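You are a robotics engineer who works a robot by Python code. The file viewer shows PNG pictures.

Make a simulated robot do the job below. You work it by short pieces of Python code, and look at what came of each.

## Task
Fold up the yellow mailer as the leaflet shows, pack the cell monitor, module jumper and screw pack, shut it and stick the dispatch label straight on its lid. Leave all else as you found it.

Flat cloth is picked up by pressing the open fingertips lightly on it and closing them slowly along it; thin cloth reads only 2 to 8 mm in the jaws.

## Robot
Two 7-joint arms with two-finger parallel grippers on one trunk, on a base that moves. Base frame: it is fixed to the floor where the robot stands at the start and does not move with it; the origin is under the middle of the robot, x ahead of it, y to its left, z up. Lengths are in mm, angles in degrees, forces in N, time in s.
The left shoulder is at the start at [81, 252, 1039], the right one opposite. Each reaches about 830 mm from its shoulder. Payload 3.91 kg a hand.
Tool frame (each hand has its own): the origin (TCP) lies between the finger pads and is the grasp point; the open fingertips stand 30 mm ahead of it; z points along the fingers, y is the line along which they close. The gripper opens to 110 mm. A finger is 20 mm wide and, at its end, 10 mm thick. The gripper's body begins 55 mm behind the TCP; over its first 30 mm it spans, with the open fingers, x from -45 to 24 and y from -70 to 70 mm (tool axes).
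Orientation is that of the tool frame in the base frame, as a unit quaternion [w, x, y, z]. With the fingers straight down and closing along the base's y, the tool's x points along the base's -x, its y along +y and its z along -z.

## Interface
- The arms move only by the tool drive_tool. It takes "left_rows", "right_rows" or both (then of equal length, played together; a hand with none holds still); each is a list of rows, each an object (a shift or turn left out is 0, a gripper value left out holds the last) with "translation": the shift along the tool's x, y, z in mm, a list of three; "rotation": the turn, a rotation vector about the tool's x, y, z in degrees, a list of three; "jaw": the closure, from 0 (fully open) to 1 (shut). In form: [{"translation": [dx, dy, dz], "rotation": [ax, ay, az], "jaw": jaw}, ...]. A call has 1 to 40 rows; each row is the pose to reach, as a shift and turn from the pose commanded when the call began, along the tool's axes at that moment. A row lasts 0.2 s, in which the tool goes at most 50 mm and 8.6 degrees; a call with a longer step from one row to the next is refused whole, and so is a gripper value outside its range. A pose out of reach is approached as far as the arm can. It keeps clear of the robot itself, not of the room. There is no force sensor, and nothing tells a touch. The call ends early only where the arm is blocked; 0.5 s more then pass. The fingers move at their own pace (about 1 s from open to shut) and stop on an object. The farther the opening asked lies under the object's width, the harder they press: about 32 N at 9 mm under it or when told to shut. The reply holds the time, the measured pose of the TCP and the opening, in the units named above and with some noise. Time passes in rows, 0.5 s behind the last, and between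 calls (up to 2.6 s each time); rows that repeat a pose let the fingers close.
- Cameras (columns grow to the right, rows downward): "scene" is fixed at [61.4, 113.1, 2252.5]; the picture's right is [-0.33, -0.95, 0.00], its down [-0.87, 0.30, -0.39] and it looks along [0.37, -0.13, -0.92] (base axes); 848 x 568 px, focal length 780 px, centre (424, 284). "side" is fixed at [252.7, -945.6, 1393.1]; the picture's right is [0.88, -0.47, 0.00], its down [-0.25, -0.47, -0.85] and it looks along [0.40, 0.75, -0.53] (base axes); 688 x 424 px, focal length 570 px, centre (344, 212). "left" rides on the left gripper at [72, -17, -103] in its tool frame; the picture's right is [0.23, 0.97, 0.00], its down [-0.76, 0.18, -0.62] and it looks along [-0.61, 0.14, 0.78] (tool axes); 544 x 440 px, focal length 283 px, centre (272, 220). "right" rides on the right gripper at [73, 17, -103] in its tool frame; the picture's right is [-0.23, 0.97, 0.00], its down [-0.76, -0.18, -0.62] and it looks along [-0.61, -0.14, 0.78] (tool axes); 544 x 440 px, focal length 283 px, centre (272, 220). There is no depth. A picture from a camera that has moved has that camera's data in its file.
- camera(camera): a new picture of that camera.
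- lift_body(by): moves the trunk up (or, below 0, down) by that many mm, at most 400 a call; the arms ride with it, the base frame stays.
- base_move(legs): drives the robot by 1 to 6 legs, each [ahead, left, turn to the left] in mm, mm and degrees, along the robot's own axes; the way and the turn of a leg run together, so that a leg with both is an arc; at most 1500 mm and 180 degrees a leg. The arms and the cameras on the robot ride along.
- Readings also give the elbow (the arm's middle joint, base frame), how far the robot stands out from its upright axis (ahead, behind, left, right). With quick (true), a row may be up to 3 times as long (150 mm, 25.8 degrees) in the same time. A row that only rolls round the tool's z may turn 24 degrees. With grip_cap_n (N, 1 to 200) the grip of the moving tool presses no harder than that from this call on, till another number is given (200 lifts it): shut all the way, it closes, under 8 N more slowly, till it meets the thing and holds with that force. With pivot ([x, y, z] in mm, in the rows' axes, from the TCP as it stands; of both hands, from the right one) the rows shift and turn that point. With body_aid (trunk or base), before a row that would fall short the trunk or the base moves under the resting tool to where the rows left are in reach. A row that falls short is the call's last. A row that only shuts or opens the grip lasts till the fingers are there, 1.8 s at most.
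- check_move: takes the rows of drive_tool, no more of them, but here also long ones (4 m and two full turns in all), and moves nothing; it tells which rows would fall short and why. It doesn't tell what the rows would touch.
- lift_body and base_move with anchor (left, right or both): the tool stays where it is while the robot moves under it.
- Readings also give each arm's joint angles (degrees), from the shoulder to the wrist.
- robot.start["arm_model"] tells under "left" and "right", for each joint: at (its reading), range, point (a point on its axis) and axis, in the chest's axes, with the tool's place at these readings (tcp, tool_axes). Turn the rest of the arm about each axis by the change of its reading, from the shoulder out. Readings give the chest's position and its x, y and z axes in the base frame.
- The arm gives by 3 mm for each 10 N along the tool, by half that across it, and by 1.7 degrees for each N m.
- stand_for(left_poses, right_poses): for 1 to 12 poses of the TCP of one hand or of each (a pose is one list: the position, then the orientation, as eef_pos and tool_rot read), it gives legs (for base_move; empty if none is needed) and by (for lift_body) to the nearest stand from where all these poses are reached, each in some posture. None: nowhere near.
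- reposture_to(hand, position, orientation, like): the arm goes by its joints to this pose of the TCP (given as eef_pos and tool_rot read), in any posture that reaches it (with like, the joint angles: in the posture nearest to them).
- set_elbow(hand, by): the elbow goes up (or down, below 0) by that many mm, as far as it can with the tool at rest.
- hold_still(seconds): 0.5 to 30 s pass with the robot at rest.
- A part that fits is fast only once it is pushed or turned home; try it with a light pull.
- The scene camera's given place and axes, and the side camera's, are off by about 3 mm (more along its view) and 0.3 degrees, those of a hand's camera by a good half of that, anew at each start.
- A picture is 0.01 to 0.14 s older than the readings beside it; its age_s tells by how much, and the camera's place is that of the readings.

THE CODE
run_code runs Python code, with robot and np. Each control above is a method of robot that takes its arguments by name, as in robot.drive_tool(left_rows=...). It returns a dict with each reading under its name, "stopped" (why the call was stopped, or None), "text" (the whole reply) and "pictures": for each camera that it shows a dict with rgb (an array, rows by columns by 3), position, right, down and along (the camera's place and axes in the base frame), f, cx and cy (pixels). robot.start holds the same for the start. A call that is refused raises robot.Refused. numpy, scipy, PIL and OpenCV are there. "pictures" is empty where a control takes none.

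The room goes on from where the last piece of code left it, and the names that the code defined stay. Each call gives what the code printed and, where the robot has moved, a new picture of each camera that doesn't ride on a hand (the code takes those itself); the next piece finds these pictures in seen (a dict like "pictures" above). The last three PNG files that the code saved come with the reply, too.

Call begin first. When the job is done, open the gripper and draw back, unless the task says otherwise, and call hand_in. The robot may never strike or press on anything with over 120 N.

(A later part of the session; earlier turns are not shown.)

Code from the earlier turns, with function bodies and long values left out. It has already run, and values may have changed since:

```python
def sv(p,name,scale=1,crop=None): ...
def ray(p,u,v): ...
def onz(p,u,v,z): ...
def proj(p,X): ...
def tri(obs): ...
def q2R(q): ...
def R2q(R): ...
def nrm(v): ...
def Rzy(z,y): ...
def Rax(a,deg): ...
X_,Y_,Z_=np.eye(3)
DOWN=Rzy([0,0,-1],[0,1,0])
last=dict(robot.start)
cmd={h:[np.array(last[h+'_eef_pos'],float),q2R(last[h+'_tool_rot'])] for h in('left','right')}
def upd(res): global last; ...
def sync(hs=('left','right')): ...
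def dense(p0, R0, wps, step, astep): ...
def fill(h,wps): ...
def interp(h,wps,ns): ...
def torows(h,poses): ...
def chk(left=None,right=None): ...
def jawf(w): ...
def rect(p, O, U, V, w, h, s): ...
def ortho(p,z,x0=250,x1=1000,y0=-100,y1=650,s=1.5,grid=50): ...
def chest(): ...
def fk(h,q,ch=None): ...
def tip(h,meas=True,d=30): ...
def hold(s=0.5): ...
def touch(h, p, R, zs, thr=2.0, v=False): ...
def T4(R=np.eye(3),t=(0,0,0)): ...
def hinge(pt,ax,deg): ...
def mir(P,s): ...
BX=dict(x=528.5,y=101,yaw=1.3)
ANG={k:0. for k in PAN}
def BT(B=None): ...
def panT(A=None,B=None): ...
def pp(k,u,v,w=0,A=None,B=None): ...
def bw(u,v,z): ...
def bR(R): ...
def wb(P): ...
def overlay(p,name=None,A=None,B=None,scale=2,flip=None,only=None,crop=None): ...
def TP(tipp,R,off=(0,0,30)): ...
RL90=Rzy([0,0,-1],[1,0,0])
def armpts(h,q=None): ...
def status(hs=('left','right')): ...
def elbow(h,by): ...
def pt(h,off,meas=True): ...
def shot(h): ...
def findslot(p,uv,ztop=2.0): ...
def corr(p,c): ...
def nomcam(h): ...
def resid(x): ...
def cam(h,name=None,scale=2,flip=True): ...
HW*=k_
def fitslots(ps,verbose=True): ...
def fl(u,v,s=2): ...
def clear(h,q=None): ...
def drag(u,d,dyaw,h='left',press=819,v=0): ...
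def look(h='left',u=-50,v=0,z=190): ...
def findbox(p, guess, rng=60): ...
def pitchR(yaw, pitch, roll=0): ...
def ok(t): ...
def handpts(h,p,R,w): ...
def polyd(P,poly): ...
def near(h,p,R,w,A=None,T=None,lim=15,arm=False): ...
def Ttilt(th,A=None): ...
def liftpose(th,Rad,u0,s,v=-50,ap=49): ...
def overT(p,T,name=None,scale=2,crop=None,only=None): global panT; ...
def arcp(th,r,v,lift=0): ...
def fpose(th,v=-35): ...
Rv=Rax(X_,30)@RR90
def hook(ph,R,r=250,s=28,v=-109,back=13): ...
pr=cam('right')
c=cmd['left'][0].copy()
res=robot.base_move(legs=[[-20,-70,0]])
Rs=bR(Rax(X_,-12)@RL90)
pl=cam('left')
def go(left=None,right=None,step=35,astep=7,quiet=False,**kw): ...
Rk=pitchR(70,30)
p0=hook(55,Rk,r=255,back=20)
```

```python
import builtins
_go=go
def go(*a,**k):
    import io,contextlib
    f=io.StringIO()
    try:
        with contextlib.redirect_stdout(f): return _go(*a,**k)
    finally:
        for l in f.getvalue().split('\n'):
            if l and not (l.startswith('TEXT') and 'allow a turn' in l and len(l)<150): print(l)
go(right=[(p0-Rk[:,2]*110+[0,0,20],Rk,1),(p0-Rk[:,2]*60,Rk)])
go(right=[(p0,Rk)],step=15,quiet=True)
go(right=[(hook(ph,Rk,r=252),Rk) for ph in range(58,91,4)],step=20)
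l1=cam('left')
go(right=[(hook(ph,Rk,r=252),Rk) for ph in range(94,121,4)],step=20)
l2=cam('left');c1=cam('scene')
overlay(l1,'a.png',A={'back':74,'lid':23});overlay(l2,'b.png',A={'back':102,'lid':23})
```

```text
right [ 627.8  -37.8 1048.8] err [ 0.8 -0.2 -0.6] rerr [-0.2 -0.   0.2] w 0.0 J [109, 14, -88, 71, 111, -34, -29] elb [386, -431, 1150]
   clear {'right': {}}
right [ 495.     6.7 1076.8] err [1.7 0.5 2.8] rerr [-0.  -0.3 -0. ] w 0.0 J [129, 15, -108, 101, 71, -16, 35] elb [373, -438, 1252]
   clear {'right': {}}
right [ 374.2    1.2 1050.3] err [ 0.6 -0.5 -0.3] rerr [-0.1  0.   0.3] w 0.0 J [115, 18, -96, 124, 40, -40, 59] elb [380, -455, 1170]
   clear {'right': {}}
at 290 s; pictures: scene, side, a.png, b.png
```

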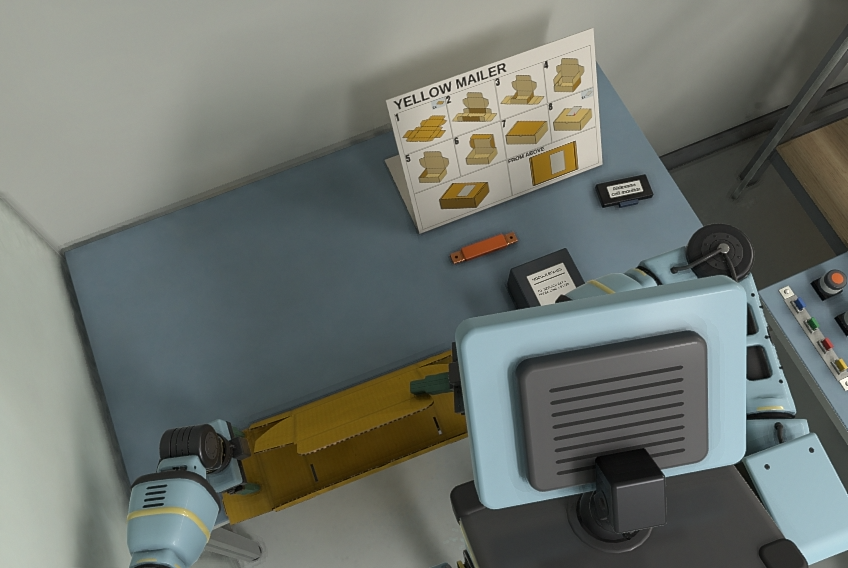

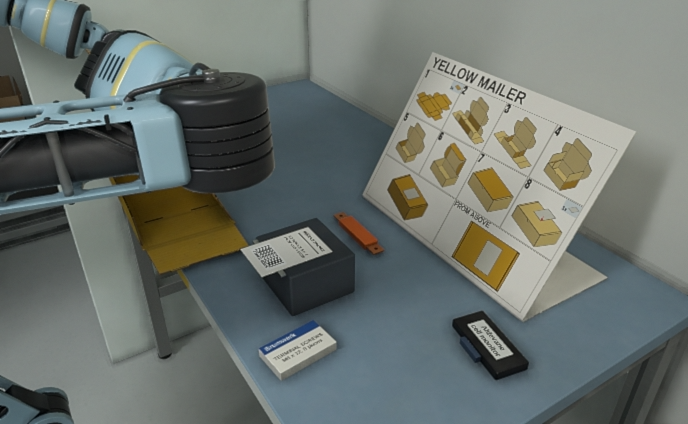

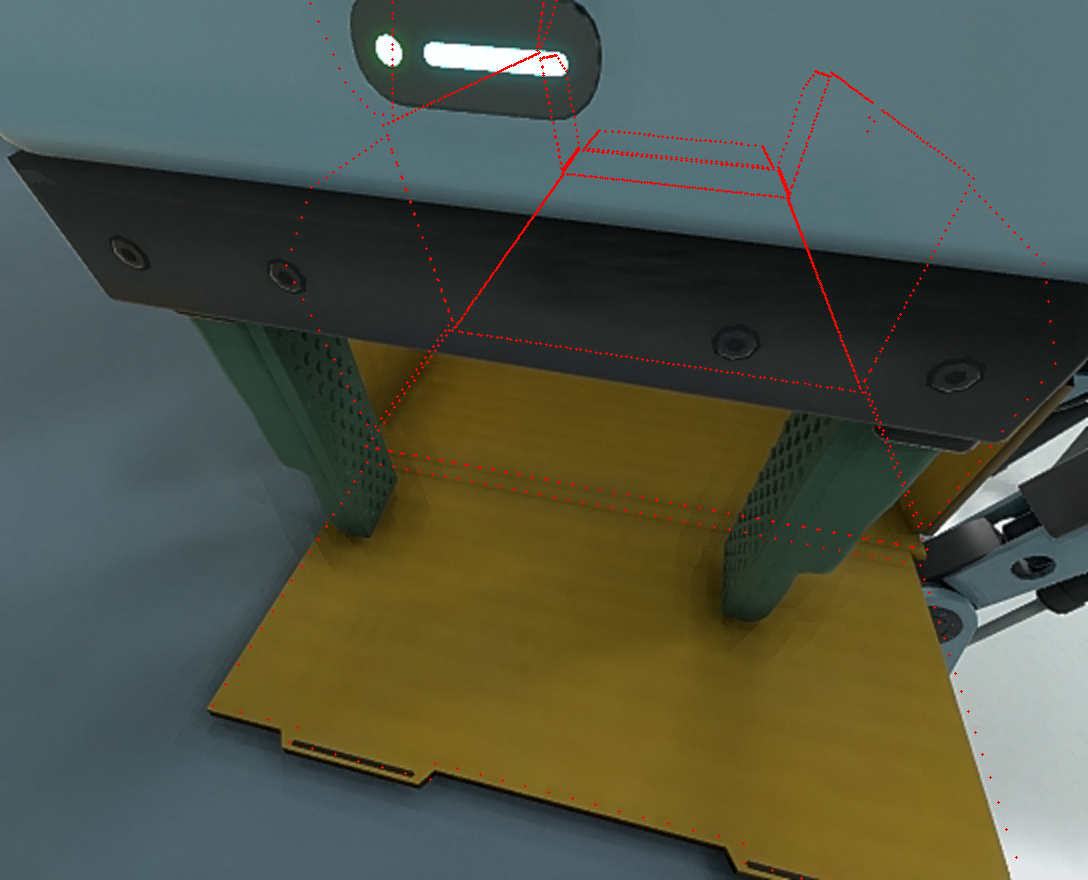

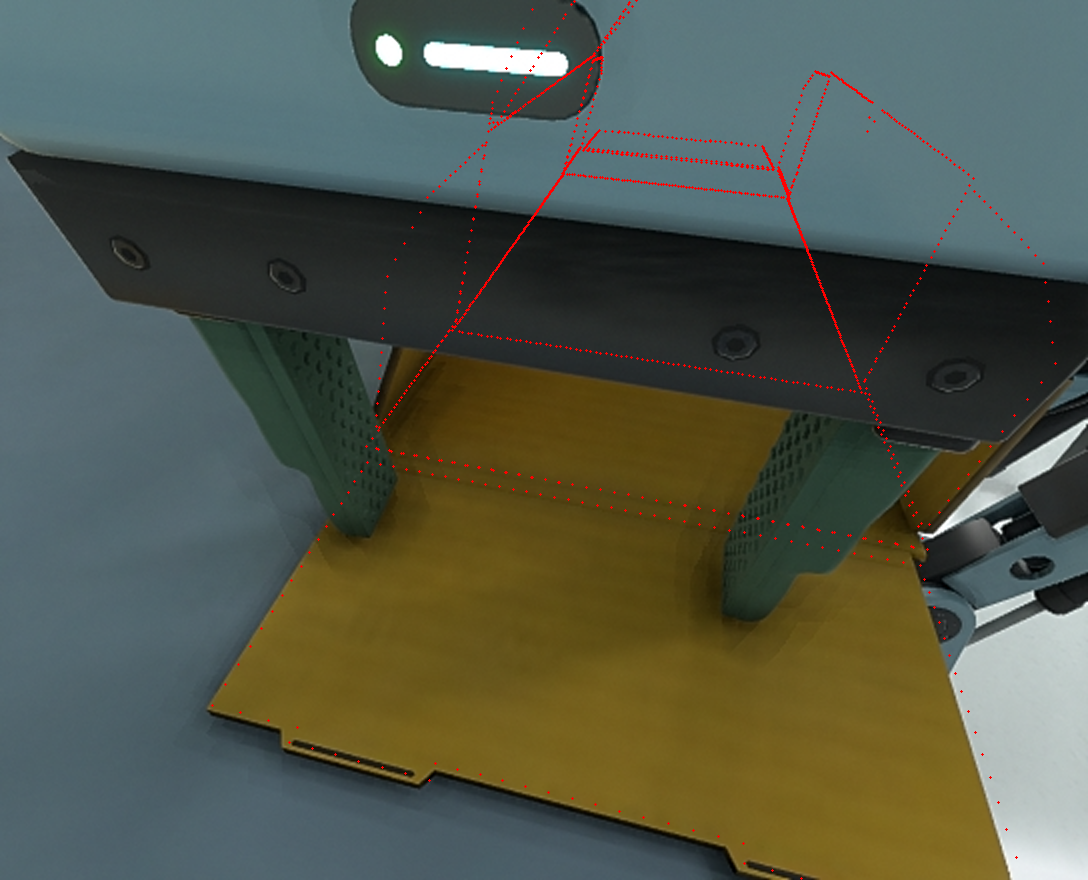

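```python
go(right=[(hook(ph,Rk,r=252),Rk) for ph in (121,124,127,130)],step=20); hold(1)
l2=cam('left');c1=cam('scene')
go(right=[(hook(ph,Rk,r=252),Rk) for ph in range(124,70,-6)],step=25,quiet=True)
c=cmd['right'][0].copy()
go(right=[(c-Rk[:,2]*70,Rk),([500,-170,1080],Rv,0),([440,-150,980],Rv,0)])
pr=cam('right'); fitslots([pr])
overlay(l2,'b.png',A={'back':120,'lid':15});overlay(pr,'a.png',A={'back':88,'lid':2})
```

```text
right [ 328.9    0.9 1023.7] err [0.5 0.9 0.3] rerr [-0.2 -0.2  0.1] w 0.0 J [109, 17, -96, 131, 30, -49, 64] elb [383, -446, 1139]
   clear {'right': {}}
right [ 438.8 -150.   979.8] err [-1.2  0.  -0.2] rerr [ 0.1 -0.1  0.1] w 109.7 J [126, 31, -108, 112, 104, -46, -16] elb [352, -529, 1222]
   clear {'right': {}}
box [394.17, 114.36, 1.94] n 2 res 1.33
at 299 s; pictures: scene, side, b.png, a.png
```

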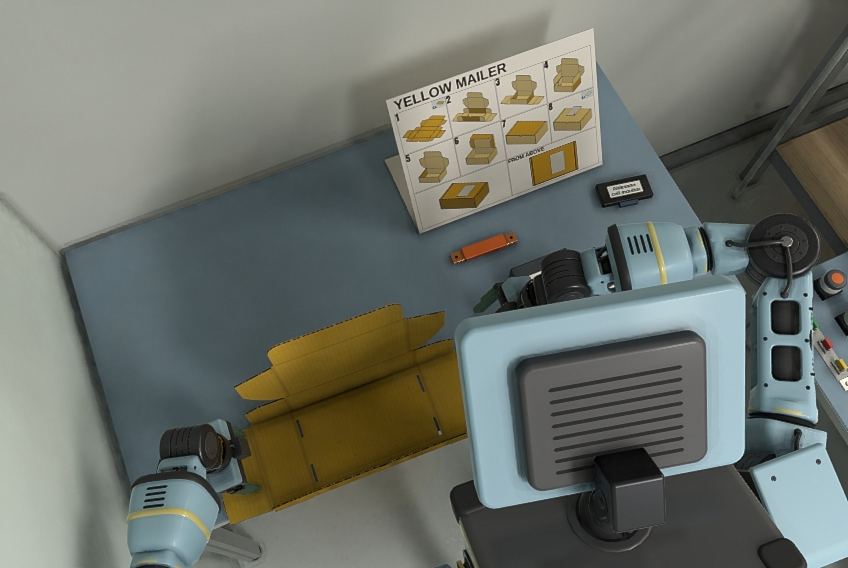

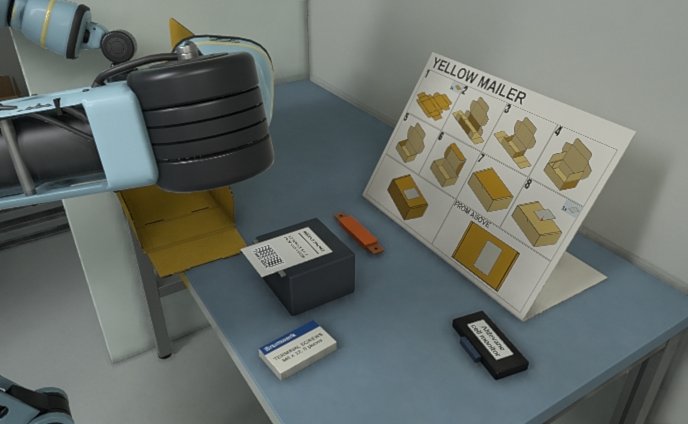

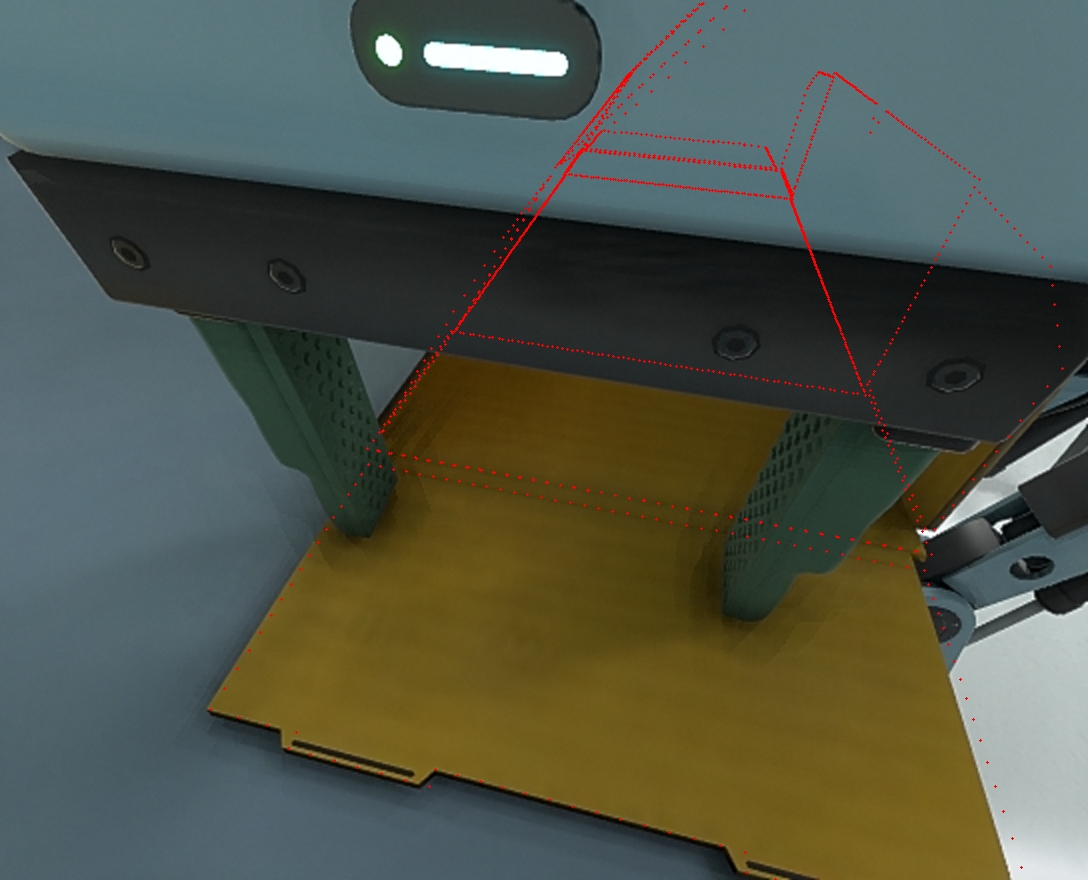

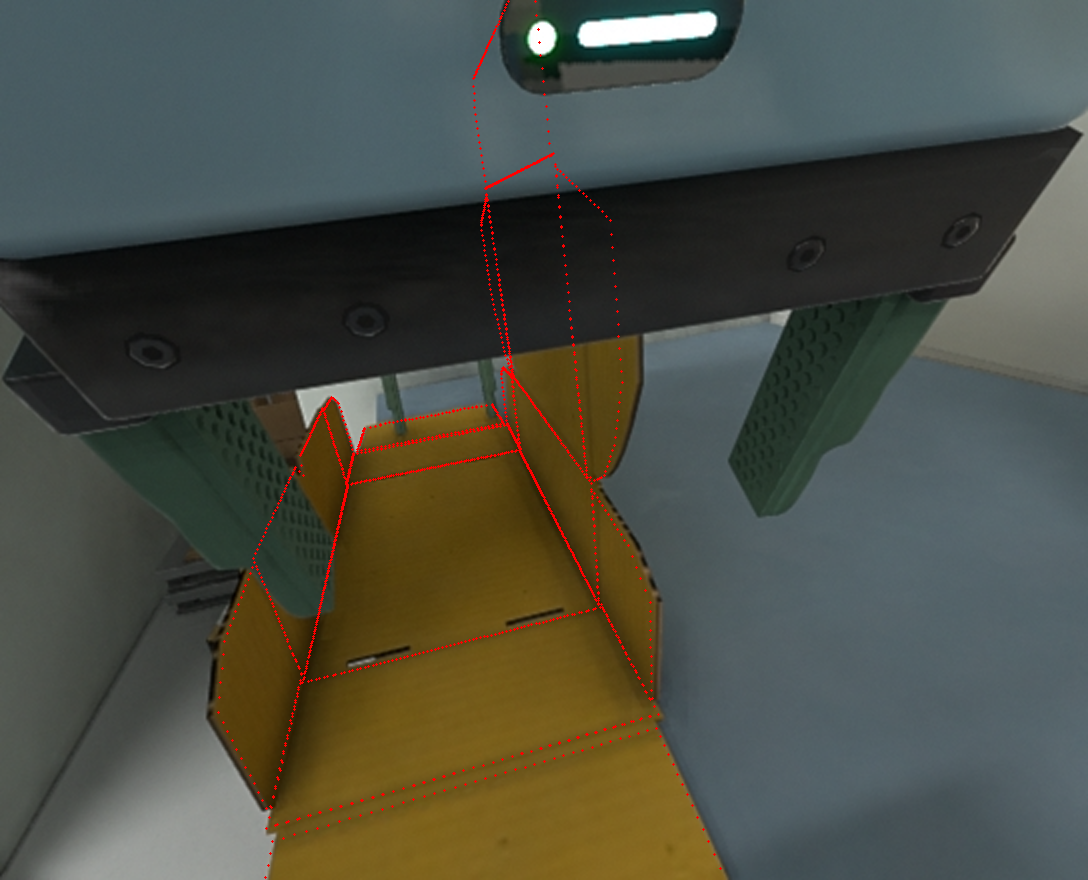

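```python
ANG.update(back=86,lid=-1)
c=cmd['left'][0].copy()
go(left=[(c+[0,0,15],None)],step=6,quiet=True)
R1=bR(Rax(Z_,-60)@DOWN); Rh=bR(DOWN)
for P,R in ((TP(bw(18,226,100),Rs),Rs),(TP(bw(-10,200,110),R1),R1),(TP(bw(-10,120,110),Rh),Rh),(TP(bw(-5,40,110),Rh),Rh),(TP(bw(0,40,0),Rh),Rh)): print(near('left',P,R,100,lim=20))
go(left=[(TP(bw(-10,226,100),Rs),Rs),(TP(bw(-20,200,110),R1),R1),(TP(bw(-15,120,110),Rh),Rh,jawf(100)),(TP(bw(-5,40,100),Rh),Rh)])
pl=cam('left'); fitslots([pl,pr]); overlay(pl,'a.png')
go(left=[(TP(bw(0,40,12),Rh),Rh)],quiet=True)
go(left=[(TP(bw(0,40,-5),Rh),Rh)],step=5)
def support(R,n,w=0):
    # tip corner of closed fingers that leads against normal n
    C=np.array([(x,y*(w/2+8),30) for x in(-10,10) for y in(-1,1)],float)
    return C[np.argmin((C@R.T)@n)]
def earpose(k,psi,R,r=62,z=38,gap=1.6):
    s=1 if k[-1]=='L' else -1; f=1 if k[0]=='b' else -1
    T=panT({k:psi})[k]
    n=-T[:3,2]; P=(T@np.array([f*(HW+z),s*(122+r),-gap,1]))[:3]
    Cn=support(R,n); lead=-(R@(Cn-np.array([0,0,30])))@n
    d=R[:,2]@n
    extra=0
    e=T[:3,1]*s
    # if the hand lies on the inner side, the finger rides on the outer edge
    if d>0: extra=(76.5-r)*d/max(abs(R[:,2]@e),0.3)
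    return TP(P+n*(lead+extra),R)
Re=pitchR(65,32)
for psi in(-8,0,30,60,90,120): print(psi,near('right',earpose('beR',psi,Re),Re,0,A={'beR':max(psi,0)},lim=15))
print(chk(right=[(earpose('beR',-10,Re)-Re[:,2]*70,Re)]+[(earpose('beR',psi,Re),Re) for psi in range(-10,125,15)]))
```

```text
{'body-wL': 19}
{}
{}
{}
{'fing-base': 2}
left [389.3 154.3 951.3] err [1.5 0.1 1.3] rerr [ 0.3  0.  -0.1] w 99.5 J [126, 63, -111, 128, 89, -79, 65] elb [226, 409, 1201]
   clear {'left': {'lwall': 53}}
box [394.6, 113.24, 1.95] n 5 res 1.71
left [395.1 153.2 852.4] err [ 1.9 -0.   7.4] rerr [-0.1 -0.1 -0.5] w 99.0 J [115, 59, -118, 122, 77, -68, 67] elb [253, 395, 1165]
   clear {'left': {}}
-8 {'fing-beR': 3}
0 {'fing-beR': 1}
30 {'fing-beR': 0}
60 {'fing-beR': 0}
90 {'fing-beR': 1, 'body-feR': 6}
120 {'fing-beR': 1, 'body-feR': 6}
every row is in reach
at 307 s; pictures: scene, side, a.png
```

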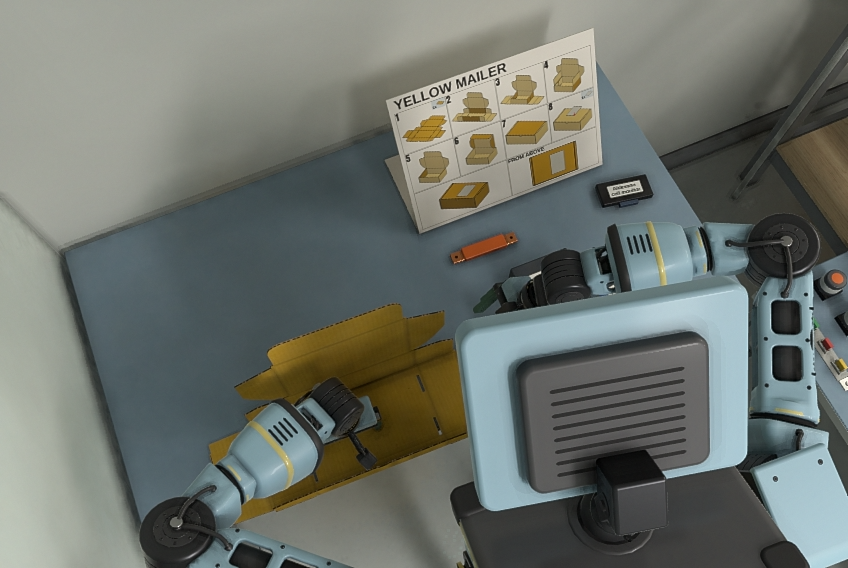

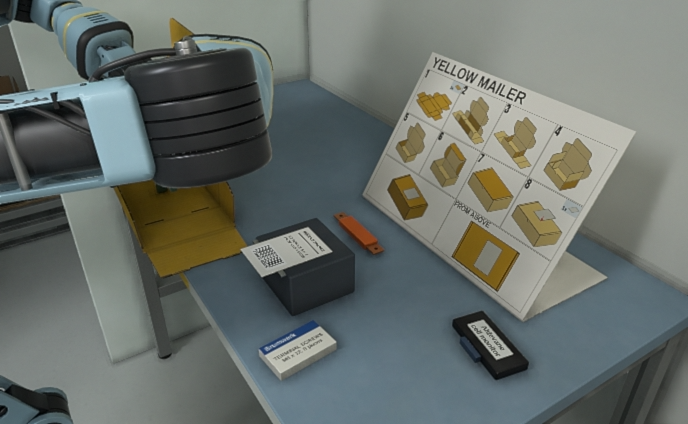

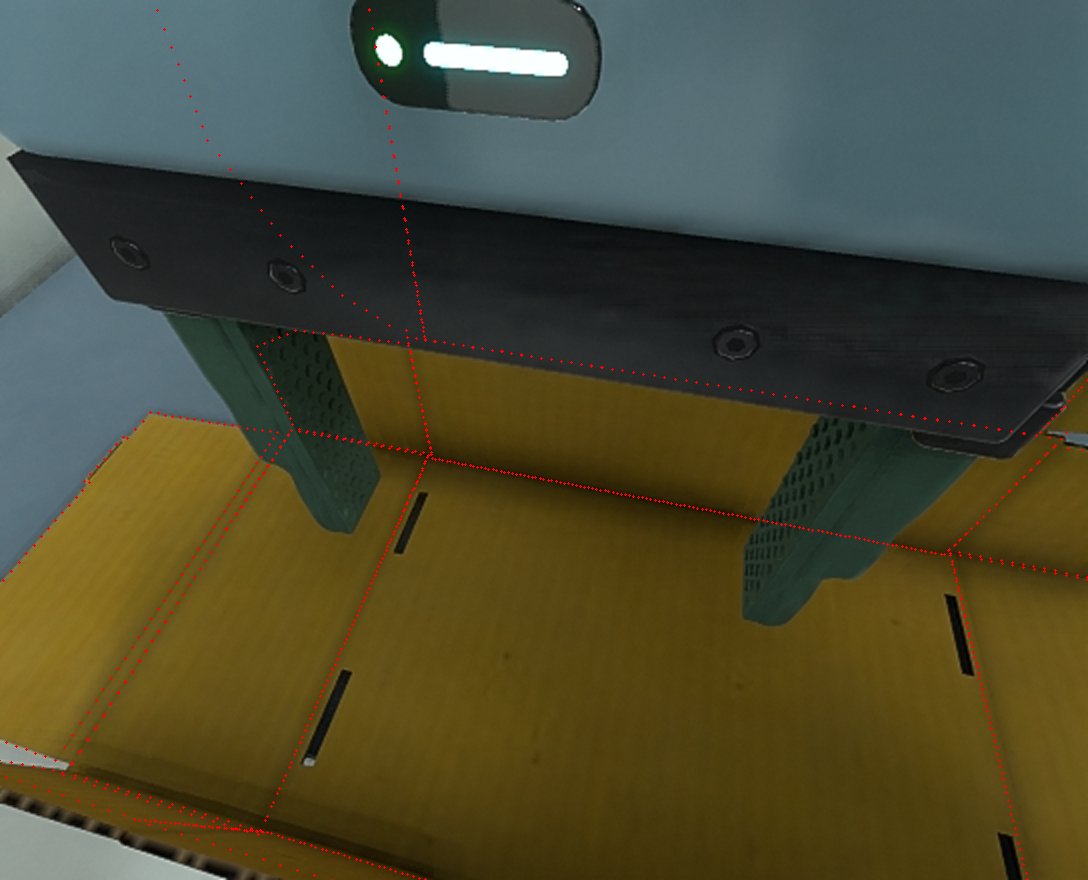

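```python
def dispd(h,p,R,w=0):
    P=np.vstack(list(handpts(h,p,R,w).values()))
    return int(np.linalg.norm(np.maximum(0,np.maximum(np.array([435,-365,820])-P,P-np.array([590,-235,895]))),axis=1).min())
for yaw,pit in((65,40),(75,38),(70,45)):
    Re=pitchR(yaw,pit); print(yaw,pit)
    for psi in(-8,0,30,60,90,120): print('  ',psi,near('right',earpose('beR',psi,Re),Re,0,A={'beR':max(psi,0),'feR':88},lim=18),dispd('right',earpose('beR',psi,Re),Re))
Rv2=pitchR(80,65)
for psi in(-8,0,30,60,90,120): print('  ',psi,near('right',earpose('feR',psi,Rv2),Rv2,0,A={'feR':max(psi,0)},lim=18))
print(chk(right=[(earpose('feR',-15,Rv2)+[0,0,100],Rv2)]+[(earpose('feR',psi,Rv2),Rv2) for psi in range(-15,125,15)]))
```

```text
65 40
   -8 {'fing-beR': 4} 8
   0 {'fing-beR': 1} 4
   30 {'fing-beR': 0} 41
   60 {'fing-beR': 0} 61
   90 {'fing-feR': 17, 'fing-beR': 1} 84
   120 {'fing-feR': 2, 'fing-beR': 1, 'body-wR': 17} 101
75 38
   -8 {'fing-beR': 5} 0
   0 {'fing-beR': 0} 0
   30 {'fing-beR': 0} 10
   60 {'fing-beR': 0} 39
   90 {'fing-beR': 1, 'body-wR': 18} 60
   120 {'fing-feR': 9, 'fing-beR': 1, 'body-wR': 8} 80
70 45
   -8 {'fing-beR': 5} 10
   0 {'fing-beR': 2} 10
   30 {'fing-beR': 0} 27
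   60 {'fing-beR': 0} 56
   90 {'fing-feR': 18, 'fing-beR': 1, 'body-wR': 16} 85
   120 {'fing-feR': 5, 'fing-beR': 1, 'body-wR': 10} 106
   -8 {'fing-feR': 3}
   0 {'fing-feR': 0}
   30 {'fing-feR': 0}
   60 {'fing-feR': 1}
   90 {'fing-feR': 1}
   120 {'fing-feR': 0}
every row is in reach
at 307 s; pictures: scene, side
```

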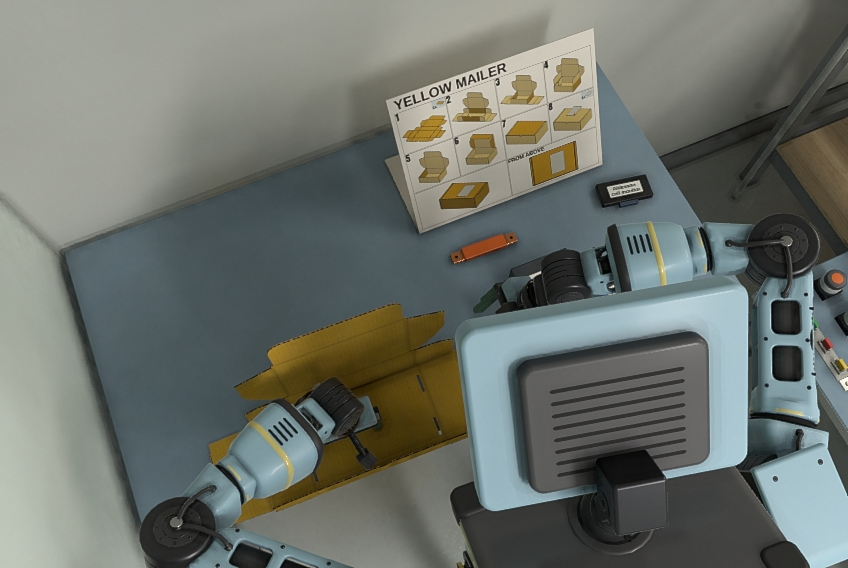

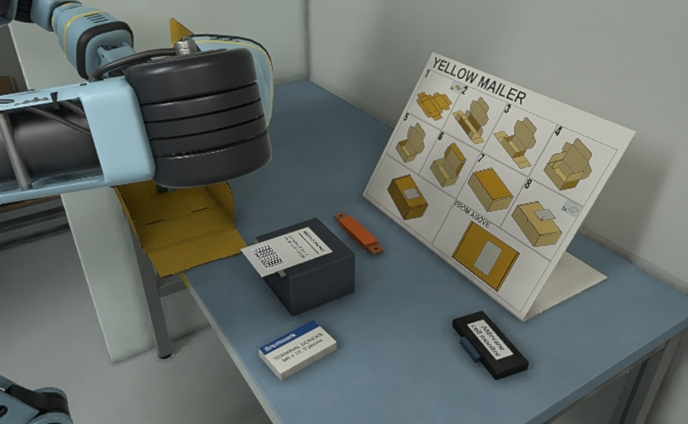

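```python
go(right=[([380,-130,1020],Rv2,1),(earpose('feR',-18,Rv2)+[0,0,100],Rv2),(earpose('feR',-18,Rv2),Rv2)])
go(right=[(earpose('feR',psi,Rv2),Rv2) for psi in range(-10,121,10)],step=10); hold(0.6)
r1=cam('right')
go(right=[(earpose('feR',psi,Rv2),Rv2) for psi in range(110,59,-10)],step=12,quiet=True)
c=cmd['right'][0].copy()
Rw=pitchR(90,75)
go(right=[(c+[0,0,70],Rv2),(TP(bw(-5,-170,120),Rw),Rw,0)])
pr=cam('right'); fitslots([pr]); overlay(pr,'a.png',A={'feR':88}); overlay(r1,'b.png',A={'feR':120})
```

```text
right [286.2 -80.2 884.8] err [ 1.9 -0.4 -0.7] rerr [-0.2 -0.1 -0. ] w 0.0 J [122, 9, -120, 129, 57, -45, 51] elb [384, -407, 1203]
   clear {'right': {}}
right [373.8  -2.8 889. ] err [-0.5  0.1  0.2] rerr [-0.3 -0.  -0. ] w 0.0 J [124, -1, -119, 104, 81, -36, 28] elb [387, -345, 1215]
   clear {'right': {}}
right [396.  -64.1 969.5] err [0.3 0.5 0.5] rerr [0.  0.1 0. ] w 109.3 J [133, 8, -113, 106, 105, -51, -2] elb [373, -399, 1269]
   clear {'right': {}}
few slots 1
at 319 s; pictures: scene, side, a.png, b.png
```

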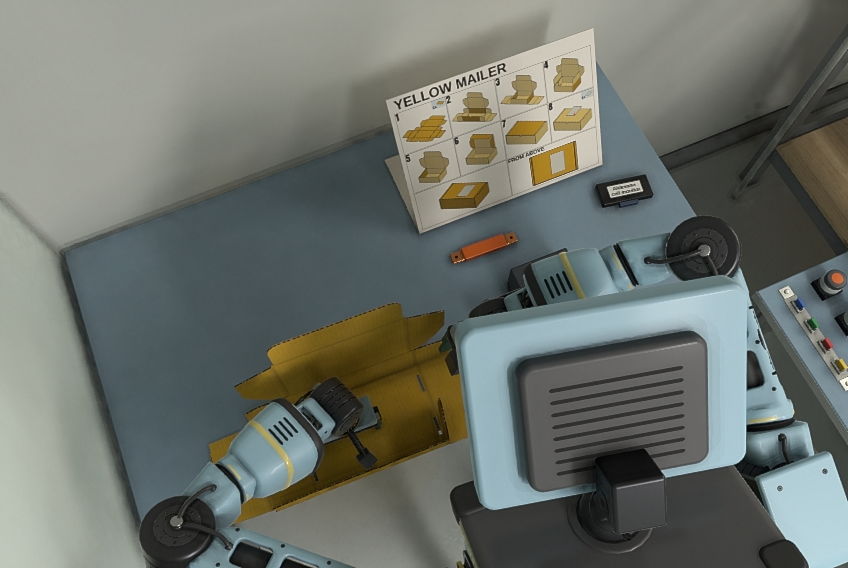

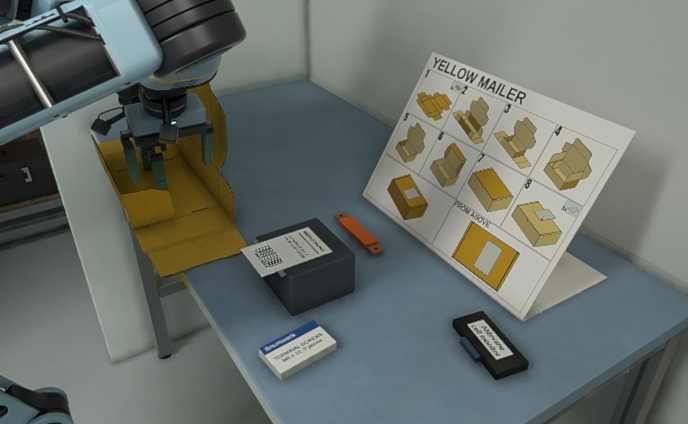

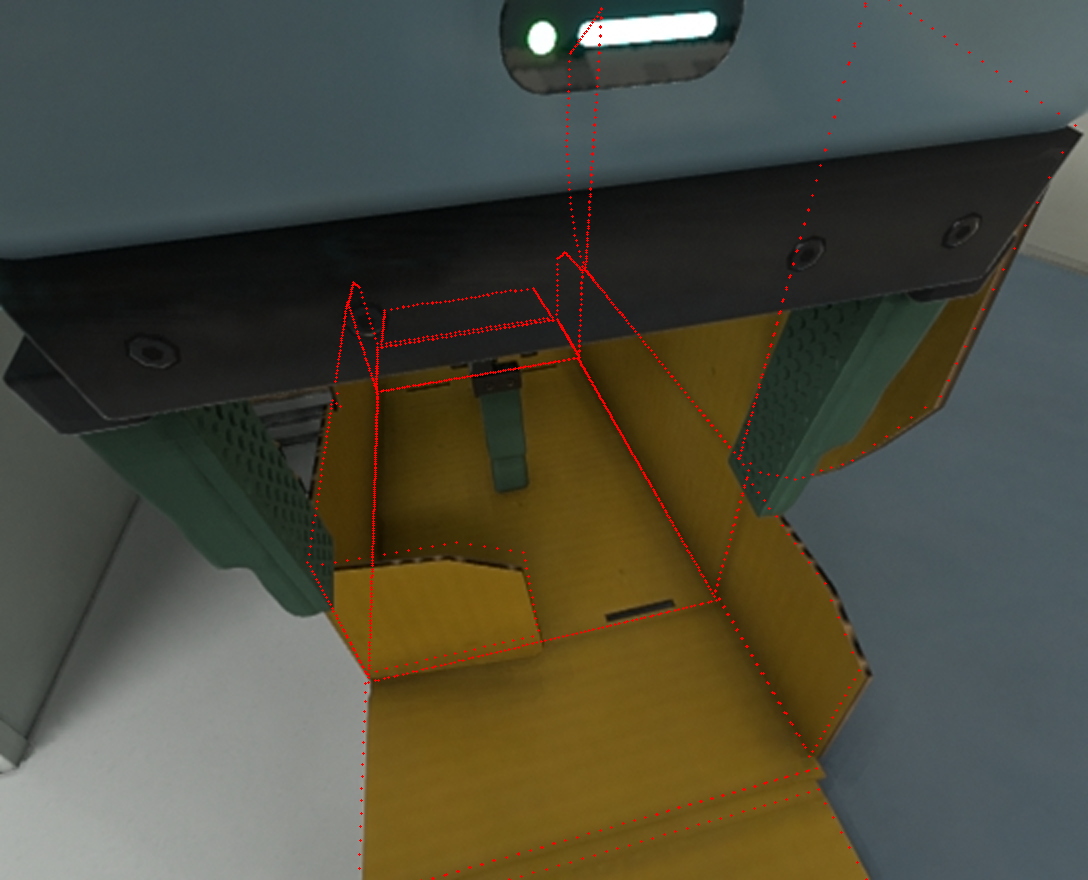

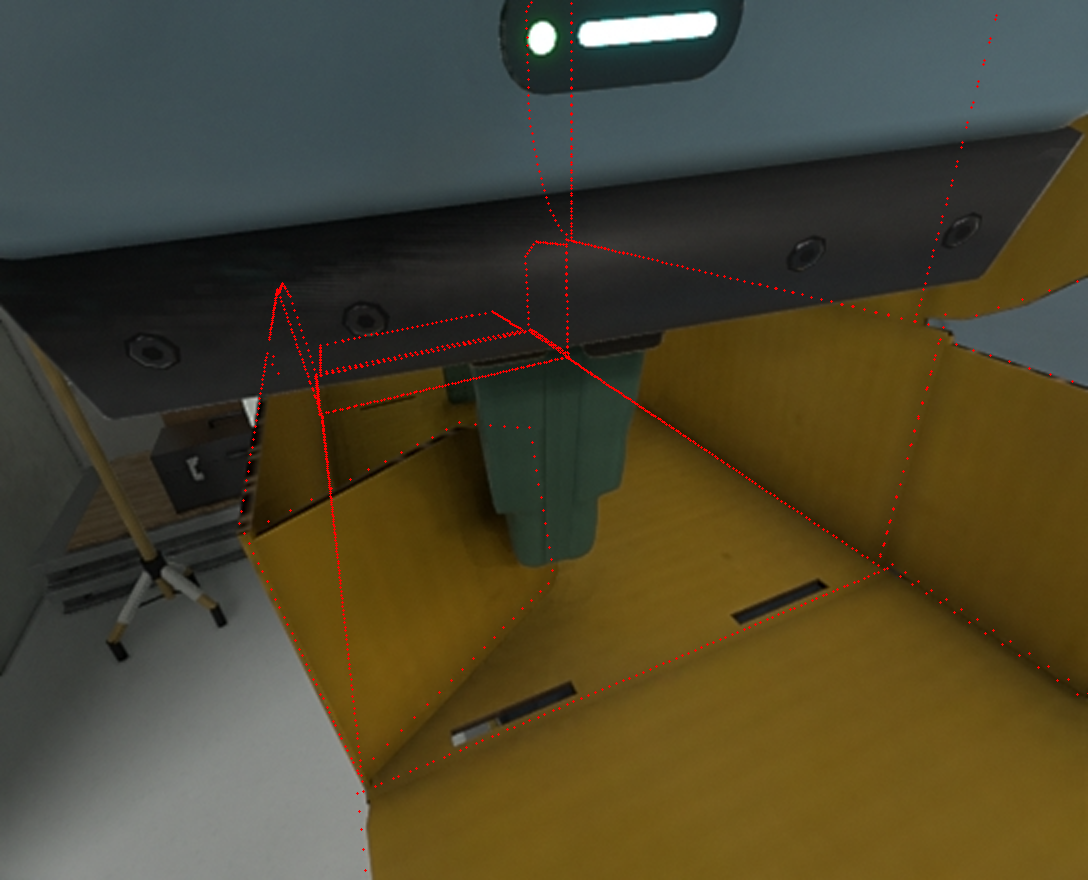

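```python
ANG.update(feR=83)
def Rear(psi,s=1):
    t=np.clip(psi/70,0,1); return pitchR(s*(60+12*t),55-13*t)
path=[(earpose('beR',psi,Rear(psi),r=57),Rear(psi)) for psi in [-8]+list(range(0,121,10))+[124]]
for psi,(P,R) in zip([0]+list(range(0,121,10))+[124],path): print(psi,near('right',P,R,0,A={'beR':psi},lim=15),dispd('right',P,R))
R0_=Rear(-8); P0=path[0][0]
pre=P0+bR(np.eye(3))@np.array([0,-35,25])
print(near('right',pre,R0_,0),dispd('right',pre,R0_),near('right',pre+[0,0,70],R0_,0))
print(chk(right=[(pre+[0,0,70],R0_),(pre,R0_)]+path))
```

```text
0 {'fing-beR': 6, 'body-wR': 5} 50
0 {'fing-beR': 0, 'body-wR': 7} 47
10 {'fing-beR': 0} 41
20 {'fing-beR': 1} 41
30 {'fing-beR': 0} 46
40 {'fing-beR': 0} 47
50 {'fing-beR': 0} 49
60 {'fing-beR': 0} 52
70 {'fing-beR': 0} 55
80 {'fing-beR': 1} 65
90 {'fing-beR': 1, 'body-wR': 13} 73
100 {'fing-feR': 13, 'fing-beR': 1, 'body-wR': 9} 80
110 {'fing-feR': 11, 'fing-beR': 2, 'body-wR': 7} 86
120 {'fing-feR': 10, 'fing-beR': 1, 'body-wR': 5} 92
124 {'fing-feR': 12, 'fing-beR': 1, 'body-wR': 4} 94
{} 37 {}
every row is in reach
at 319 s; pictures: scene, side
```

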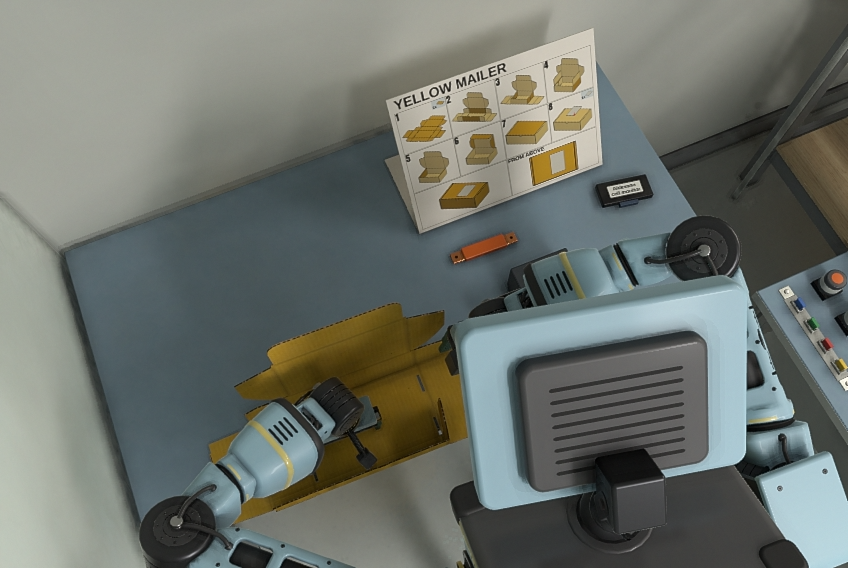

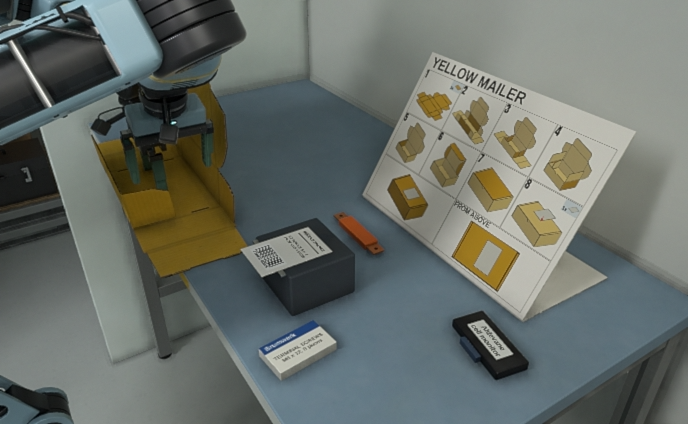

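```python
def Rear(psi,s=1):
    t=np.clip(psi/70,0,1); return pitchR(s*(60+5*t),50-10*t)
psis=[-8]+list(range(0,121,10))+[124]
path=[(earpose('beR',psi,Rear(psi),r=58),Rear(psi)) for psi in psis]
print([(near('right',P,R,0,A={'beR':max(psi,0)},lim=10),dispd('right',P,R)) for psi,(P,R) in zip(psis,path)])
R0_=Rear(-8); pre=path[0][0]+bR(np.eye(3))@np.array([0,-32,25])
go(right=[(TP(bw(0,-240,130),R0_),R0_,1),(pre+[0,0,70],R0_),(pre,R0_)])
go(right=path,step=10); hold(0.6)
r1=cam('right')
go(right=path[::-1][1:7],step=12,quiet=True)
c=cmd['right'][0].copy()
go(right=[(c+[-10,-30,60],None),(TP(bw(-5,-170,120),Rw),Rw,0)])
pr=cam('right'); overlay(pr,'a.png',A={'beR':88}); overlay(r1,'b.png',A={'beR':124})
```

```text
[({'fing-beR': 4}, 35), ({'fing-beR': 1}, 33), ({'fing-beR': 1}, 33), ({'fing-beR': 1}, 40), ({'fing-beR': 0}, 50), ({'fing-beR': 0}, 56), ({'fing-beR': 0}, 62), ({'fing-beR': 0}, 65), ({'fing-beR': 0}, 69), ({'fing-beR': 0}, 75), ({'fing-beR': 1}, 81), ({'fing-feR': 10, 'fing-beR': 1}, 87), ({'fing-feR': 6, 'fing-beR': 1}, 93), ({'fing-feR': 7, 'fing-beR': 1}, 98), ({'fing-feR': 8, 'fing-beR': 1}, 100)]
right [ 513.9 -105.5  905.2] err [1.2 1.5 0.4] rerr [-0.  -0.   0.2] w 0.0 J [124, 19, -124, 102, 65, -22, 40] elb [376, -462, 1212]
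   clear {'right': {'disp': 32}}
right [419.5  -2.7 883.3] err [-0.3  1.2  0.9] rerr [-0.1 -0.  -0.2] w 0.0 J [103, 14, -108, 108, 31, -36, 58] elb [378, -430, 1096]
   clear {'right': {'table': 55}}
right [397.  -64.8 968.3] err [ 1.3 -0.2 -0.7] rerr [0.1 0.  0.2] w 109.7 J [138, 6, -118, 106, 110, -46, -4] elb [366, -388, 1288]
   clear {'right': {}}
at 333 s; pictures: scene, side, a.png, b.png
```

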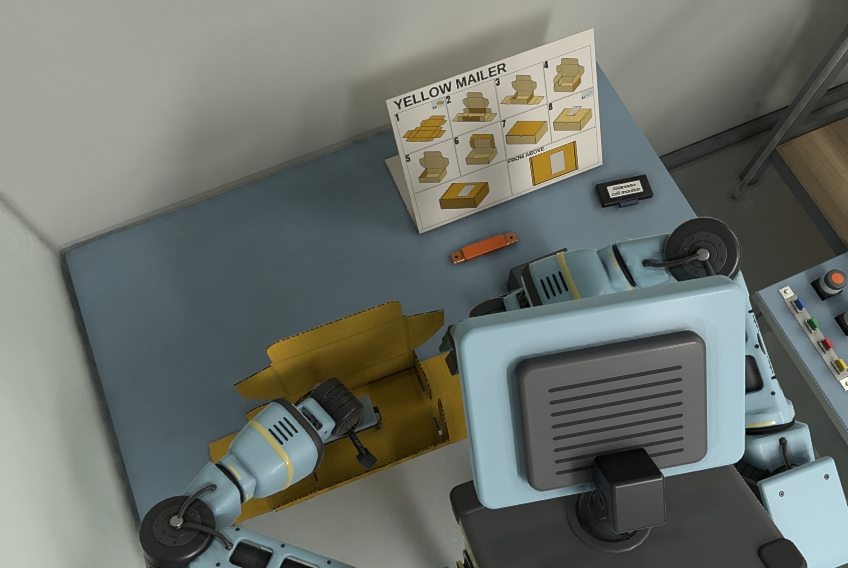

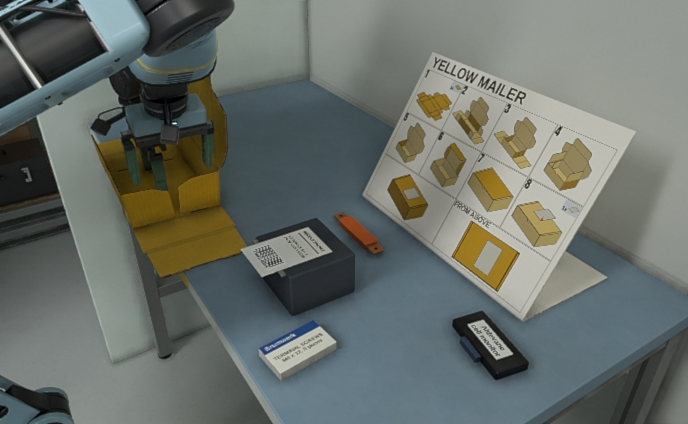

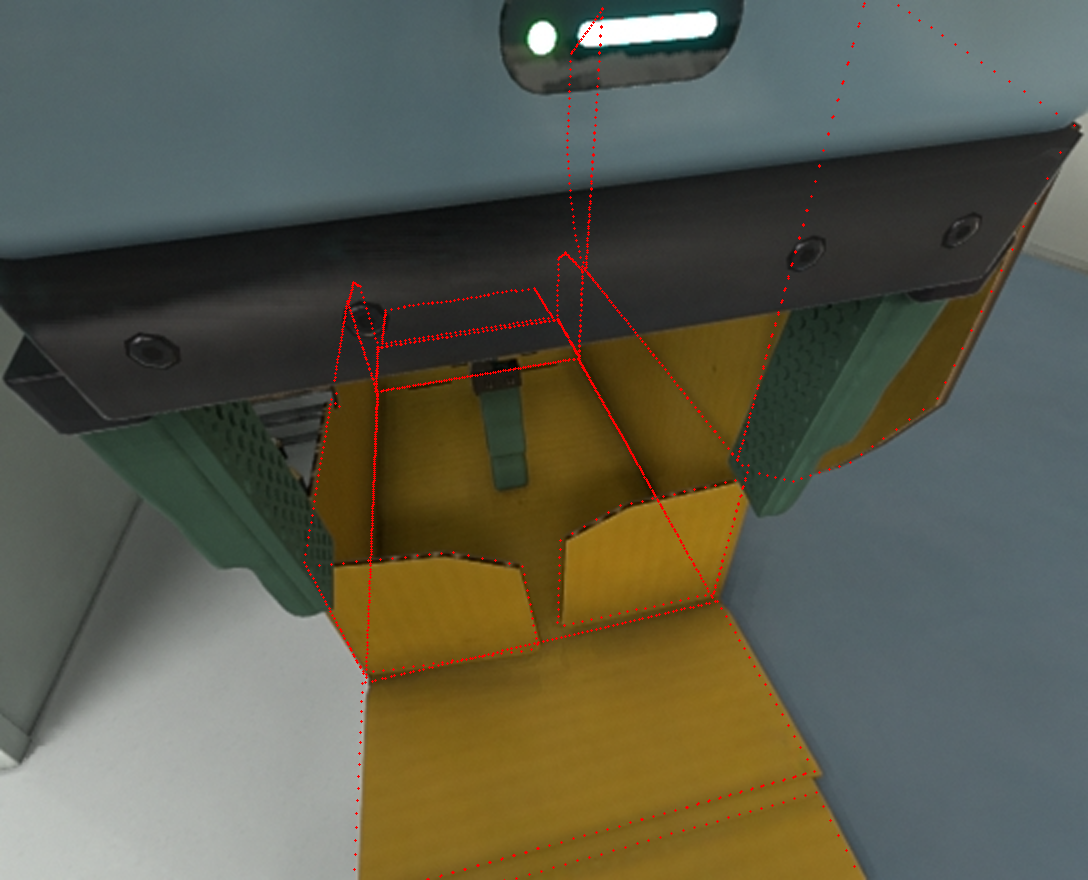

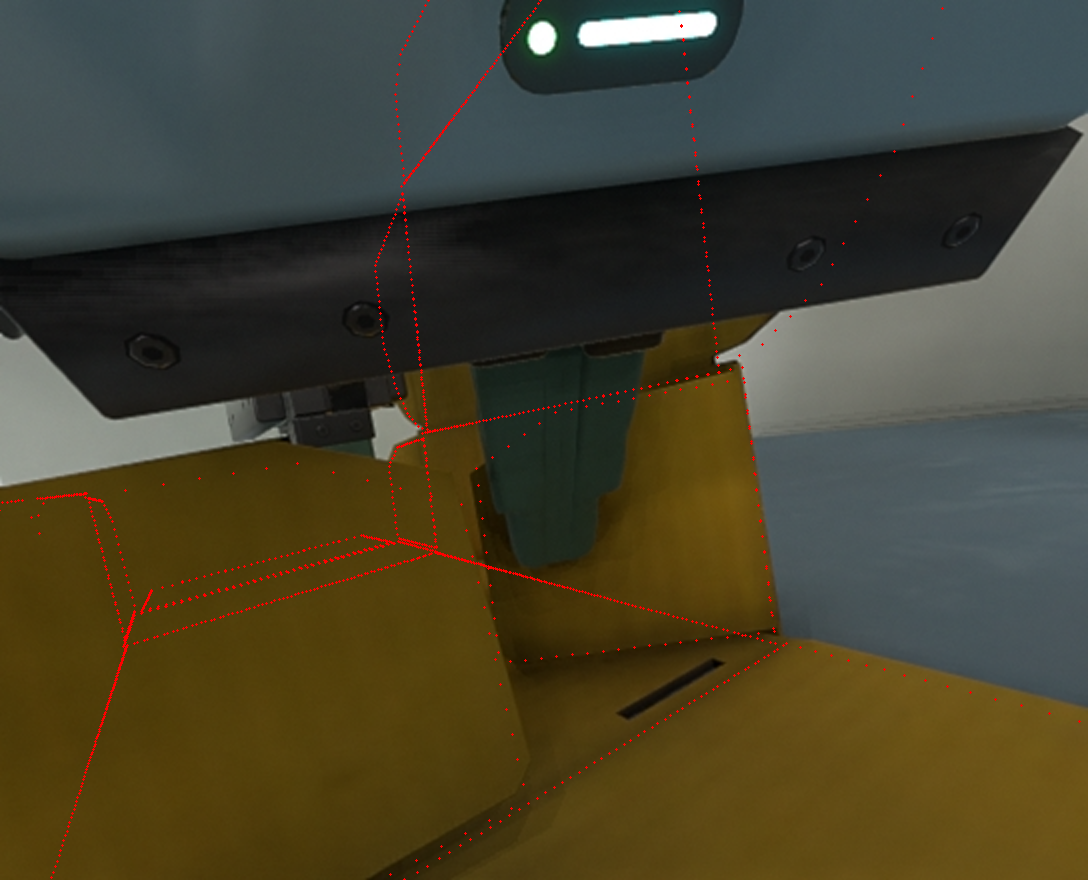

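```python
ANG.update(beR=88)
c=cmd['left'][0].copy()
go(left=[(c+[0,0,15],None)],step=6,quiet=True)
Rv2L=pitchR(-80,65)
go(left=[(c+[0,0,115],None),(TP(bw(-40,140,125),bR(Rax(Z_,-50)@DOWN)),bR(Rax(Z_,-50)@DOWN),1)])
Rh=bR(DOWN)
go(right=[(TP(bw(-10,-120,125),Rh),Rh,jawf(90)),(TP(bw(-5,-35,115),Rh),Rh)])
pr=cam('right'); pl=cam('left'); fitslots([pr,pl]); overlay(pr,'a.png')
go(right=[(TP(bw(0,-35,12),Rh),Rh)],quiet=True)
go(right=[(TP(bw(0,-35,-5),Rh),Rh)],step=5)
print(chk(left=[(earpose('feL',-18,Rv2L)+[0,0,100],Rv2L)]+[(earpose('feL',psi,Rv2L),Rv2L) for psi in range(-18,125,15)]))
```

```text
left [350.2 252.4 978.3] err [0.3 0.6 3.3] rerr [ 0.1 -0.3 -0.3] w 0.2 J [128, 84, -108, 131, 89, -87, -2] elb [118, 453, 1186]
   clear {'left': {'lwall': 37}}
TEXT ["right hand out of reach, approached as far as the arm can: row 16 (row 16: the arm would meet the robot's body; short by 29.0 mm and 0.0 degrees)", "right joints allow a turn about the tool's z of: [80.0, -260.0]"]
STOPPED None
right [388.7  49.5 967.5] err [ -2.1 -28.6   2.5] rerr [-0.1 -0.  -0. ] w 89.5 J [113, -16, -93, 75, 91, -87, 89] elb [362, -259, 1176]
   clear {'right': {}}
Traceback (most recent call last):
  File "code53", line 8, in <module>
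    go(right=[(TP(bw(-10,-120,125),Rh),Rh,jawf(90)),(TP(bw(-5,-35,115),Rh),Rh)])
    ~~^^^^^^^^^^^^^^^^^^^^^^^^^^^^^^^^^^^^^^^^^^^^^^^^^^^^^^^^^^^^^^^^^^^^^^^^^^
  File "code46", line 8, in go
    with contextlib.redirect_stdout(f): return _go(*a,**k)
                                               ~~~^^^^^^^^
  File "code45", line 18, in go
    print('STOPPED',res['stopped']); status(list(P)); sync(list(P)); raise RuntimeError('short')
                                                                     ^^^^^^^^^^^^^^^^^^^^^^^^^^^
RuntimeError: short
at 342 s; pictures: scene, side
```

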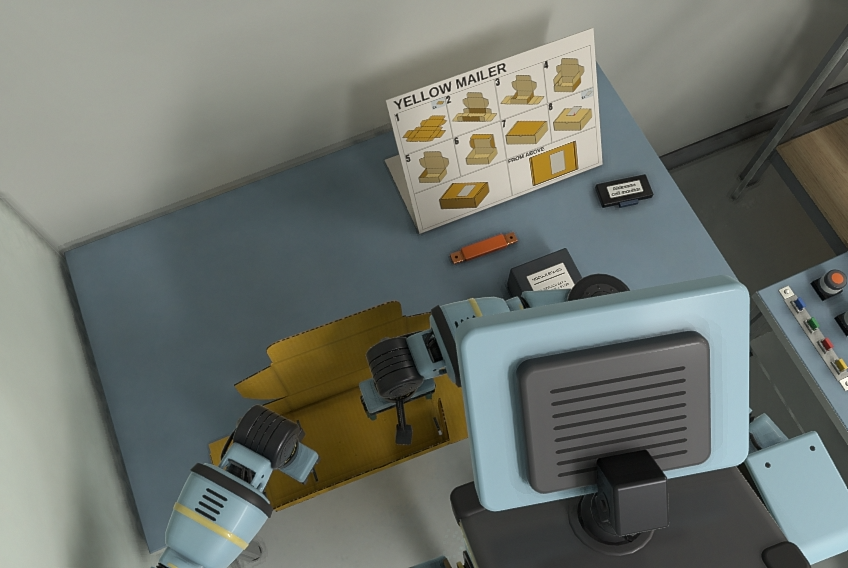

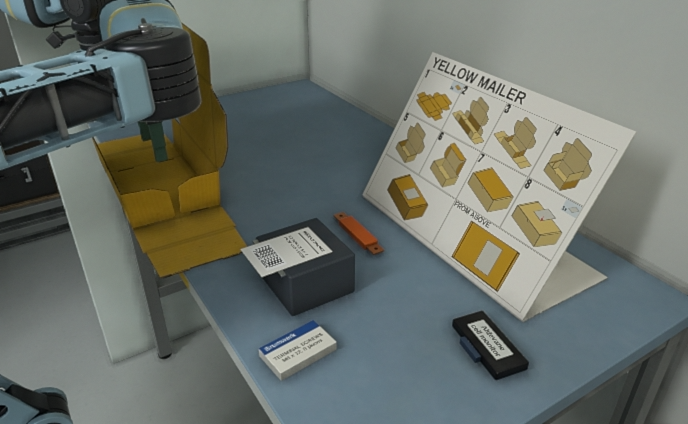

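```python
Rh=pitchR(90,72)
print(near('right',TP(bw(0,-35,4),Rh),Rh,80,lim=20))
path=[(TP(bw(-10,-100,125),pitchR(45,80)),pitchR(45,80),jawf(80)),(TP(bw(0,-45,110),Rh),Rh),(TP(bw(0,-35,14),Rh),Rh)]
print(chk(right=path))
go(right=path[:2])
pr=cam('right'); pl=cam('left'); fitslots([pr,pl]); overlay(pr,'a.png')
go(right=[(TP(bw(0,-35,14),Rh),Rh)],quiet=True)
go(right=[(TP(bw(0,-35,-2),Rh),Rh)],step=5)
print(chk(left=[(earpose('feL',-18,Rv2L)+[0,0,100],Rv2L)]+[(earpose('feL',psi,Rv2L),Rv2L) for psi in range(-18,125,15)]))
```

```text
{'fing-base': 1, 'body-front': 14, 'body-back': 16, 'body-lid': 16}
every row is in reach
right [399.9  58.8 957.9] err [ 3.5 -0.2 -0.6] rerr [ 0.1  0.2 -0.1] w 79.5 J [109, -7, -92, 84, 86, -70, 0] elb [380, -306, 1151]
   clear {'right': {}}
box [402.64, 115.66, 5.95] n 2 res 0.37
right [408.8  72.7 854.8] err [2.2 1.1 8.3] rerr [ 0.5 -0.  -0.2] w 79.4 J [98, -11, -99, 73, 80, -62, -6] elb [363, -283, 1092]
   clear {'right': {}}
every row is in reach
at 347 s; pictures: scene, side, a.png
```

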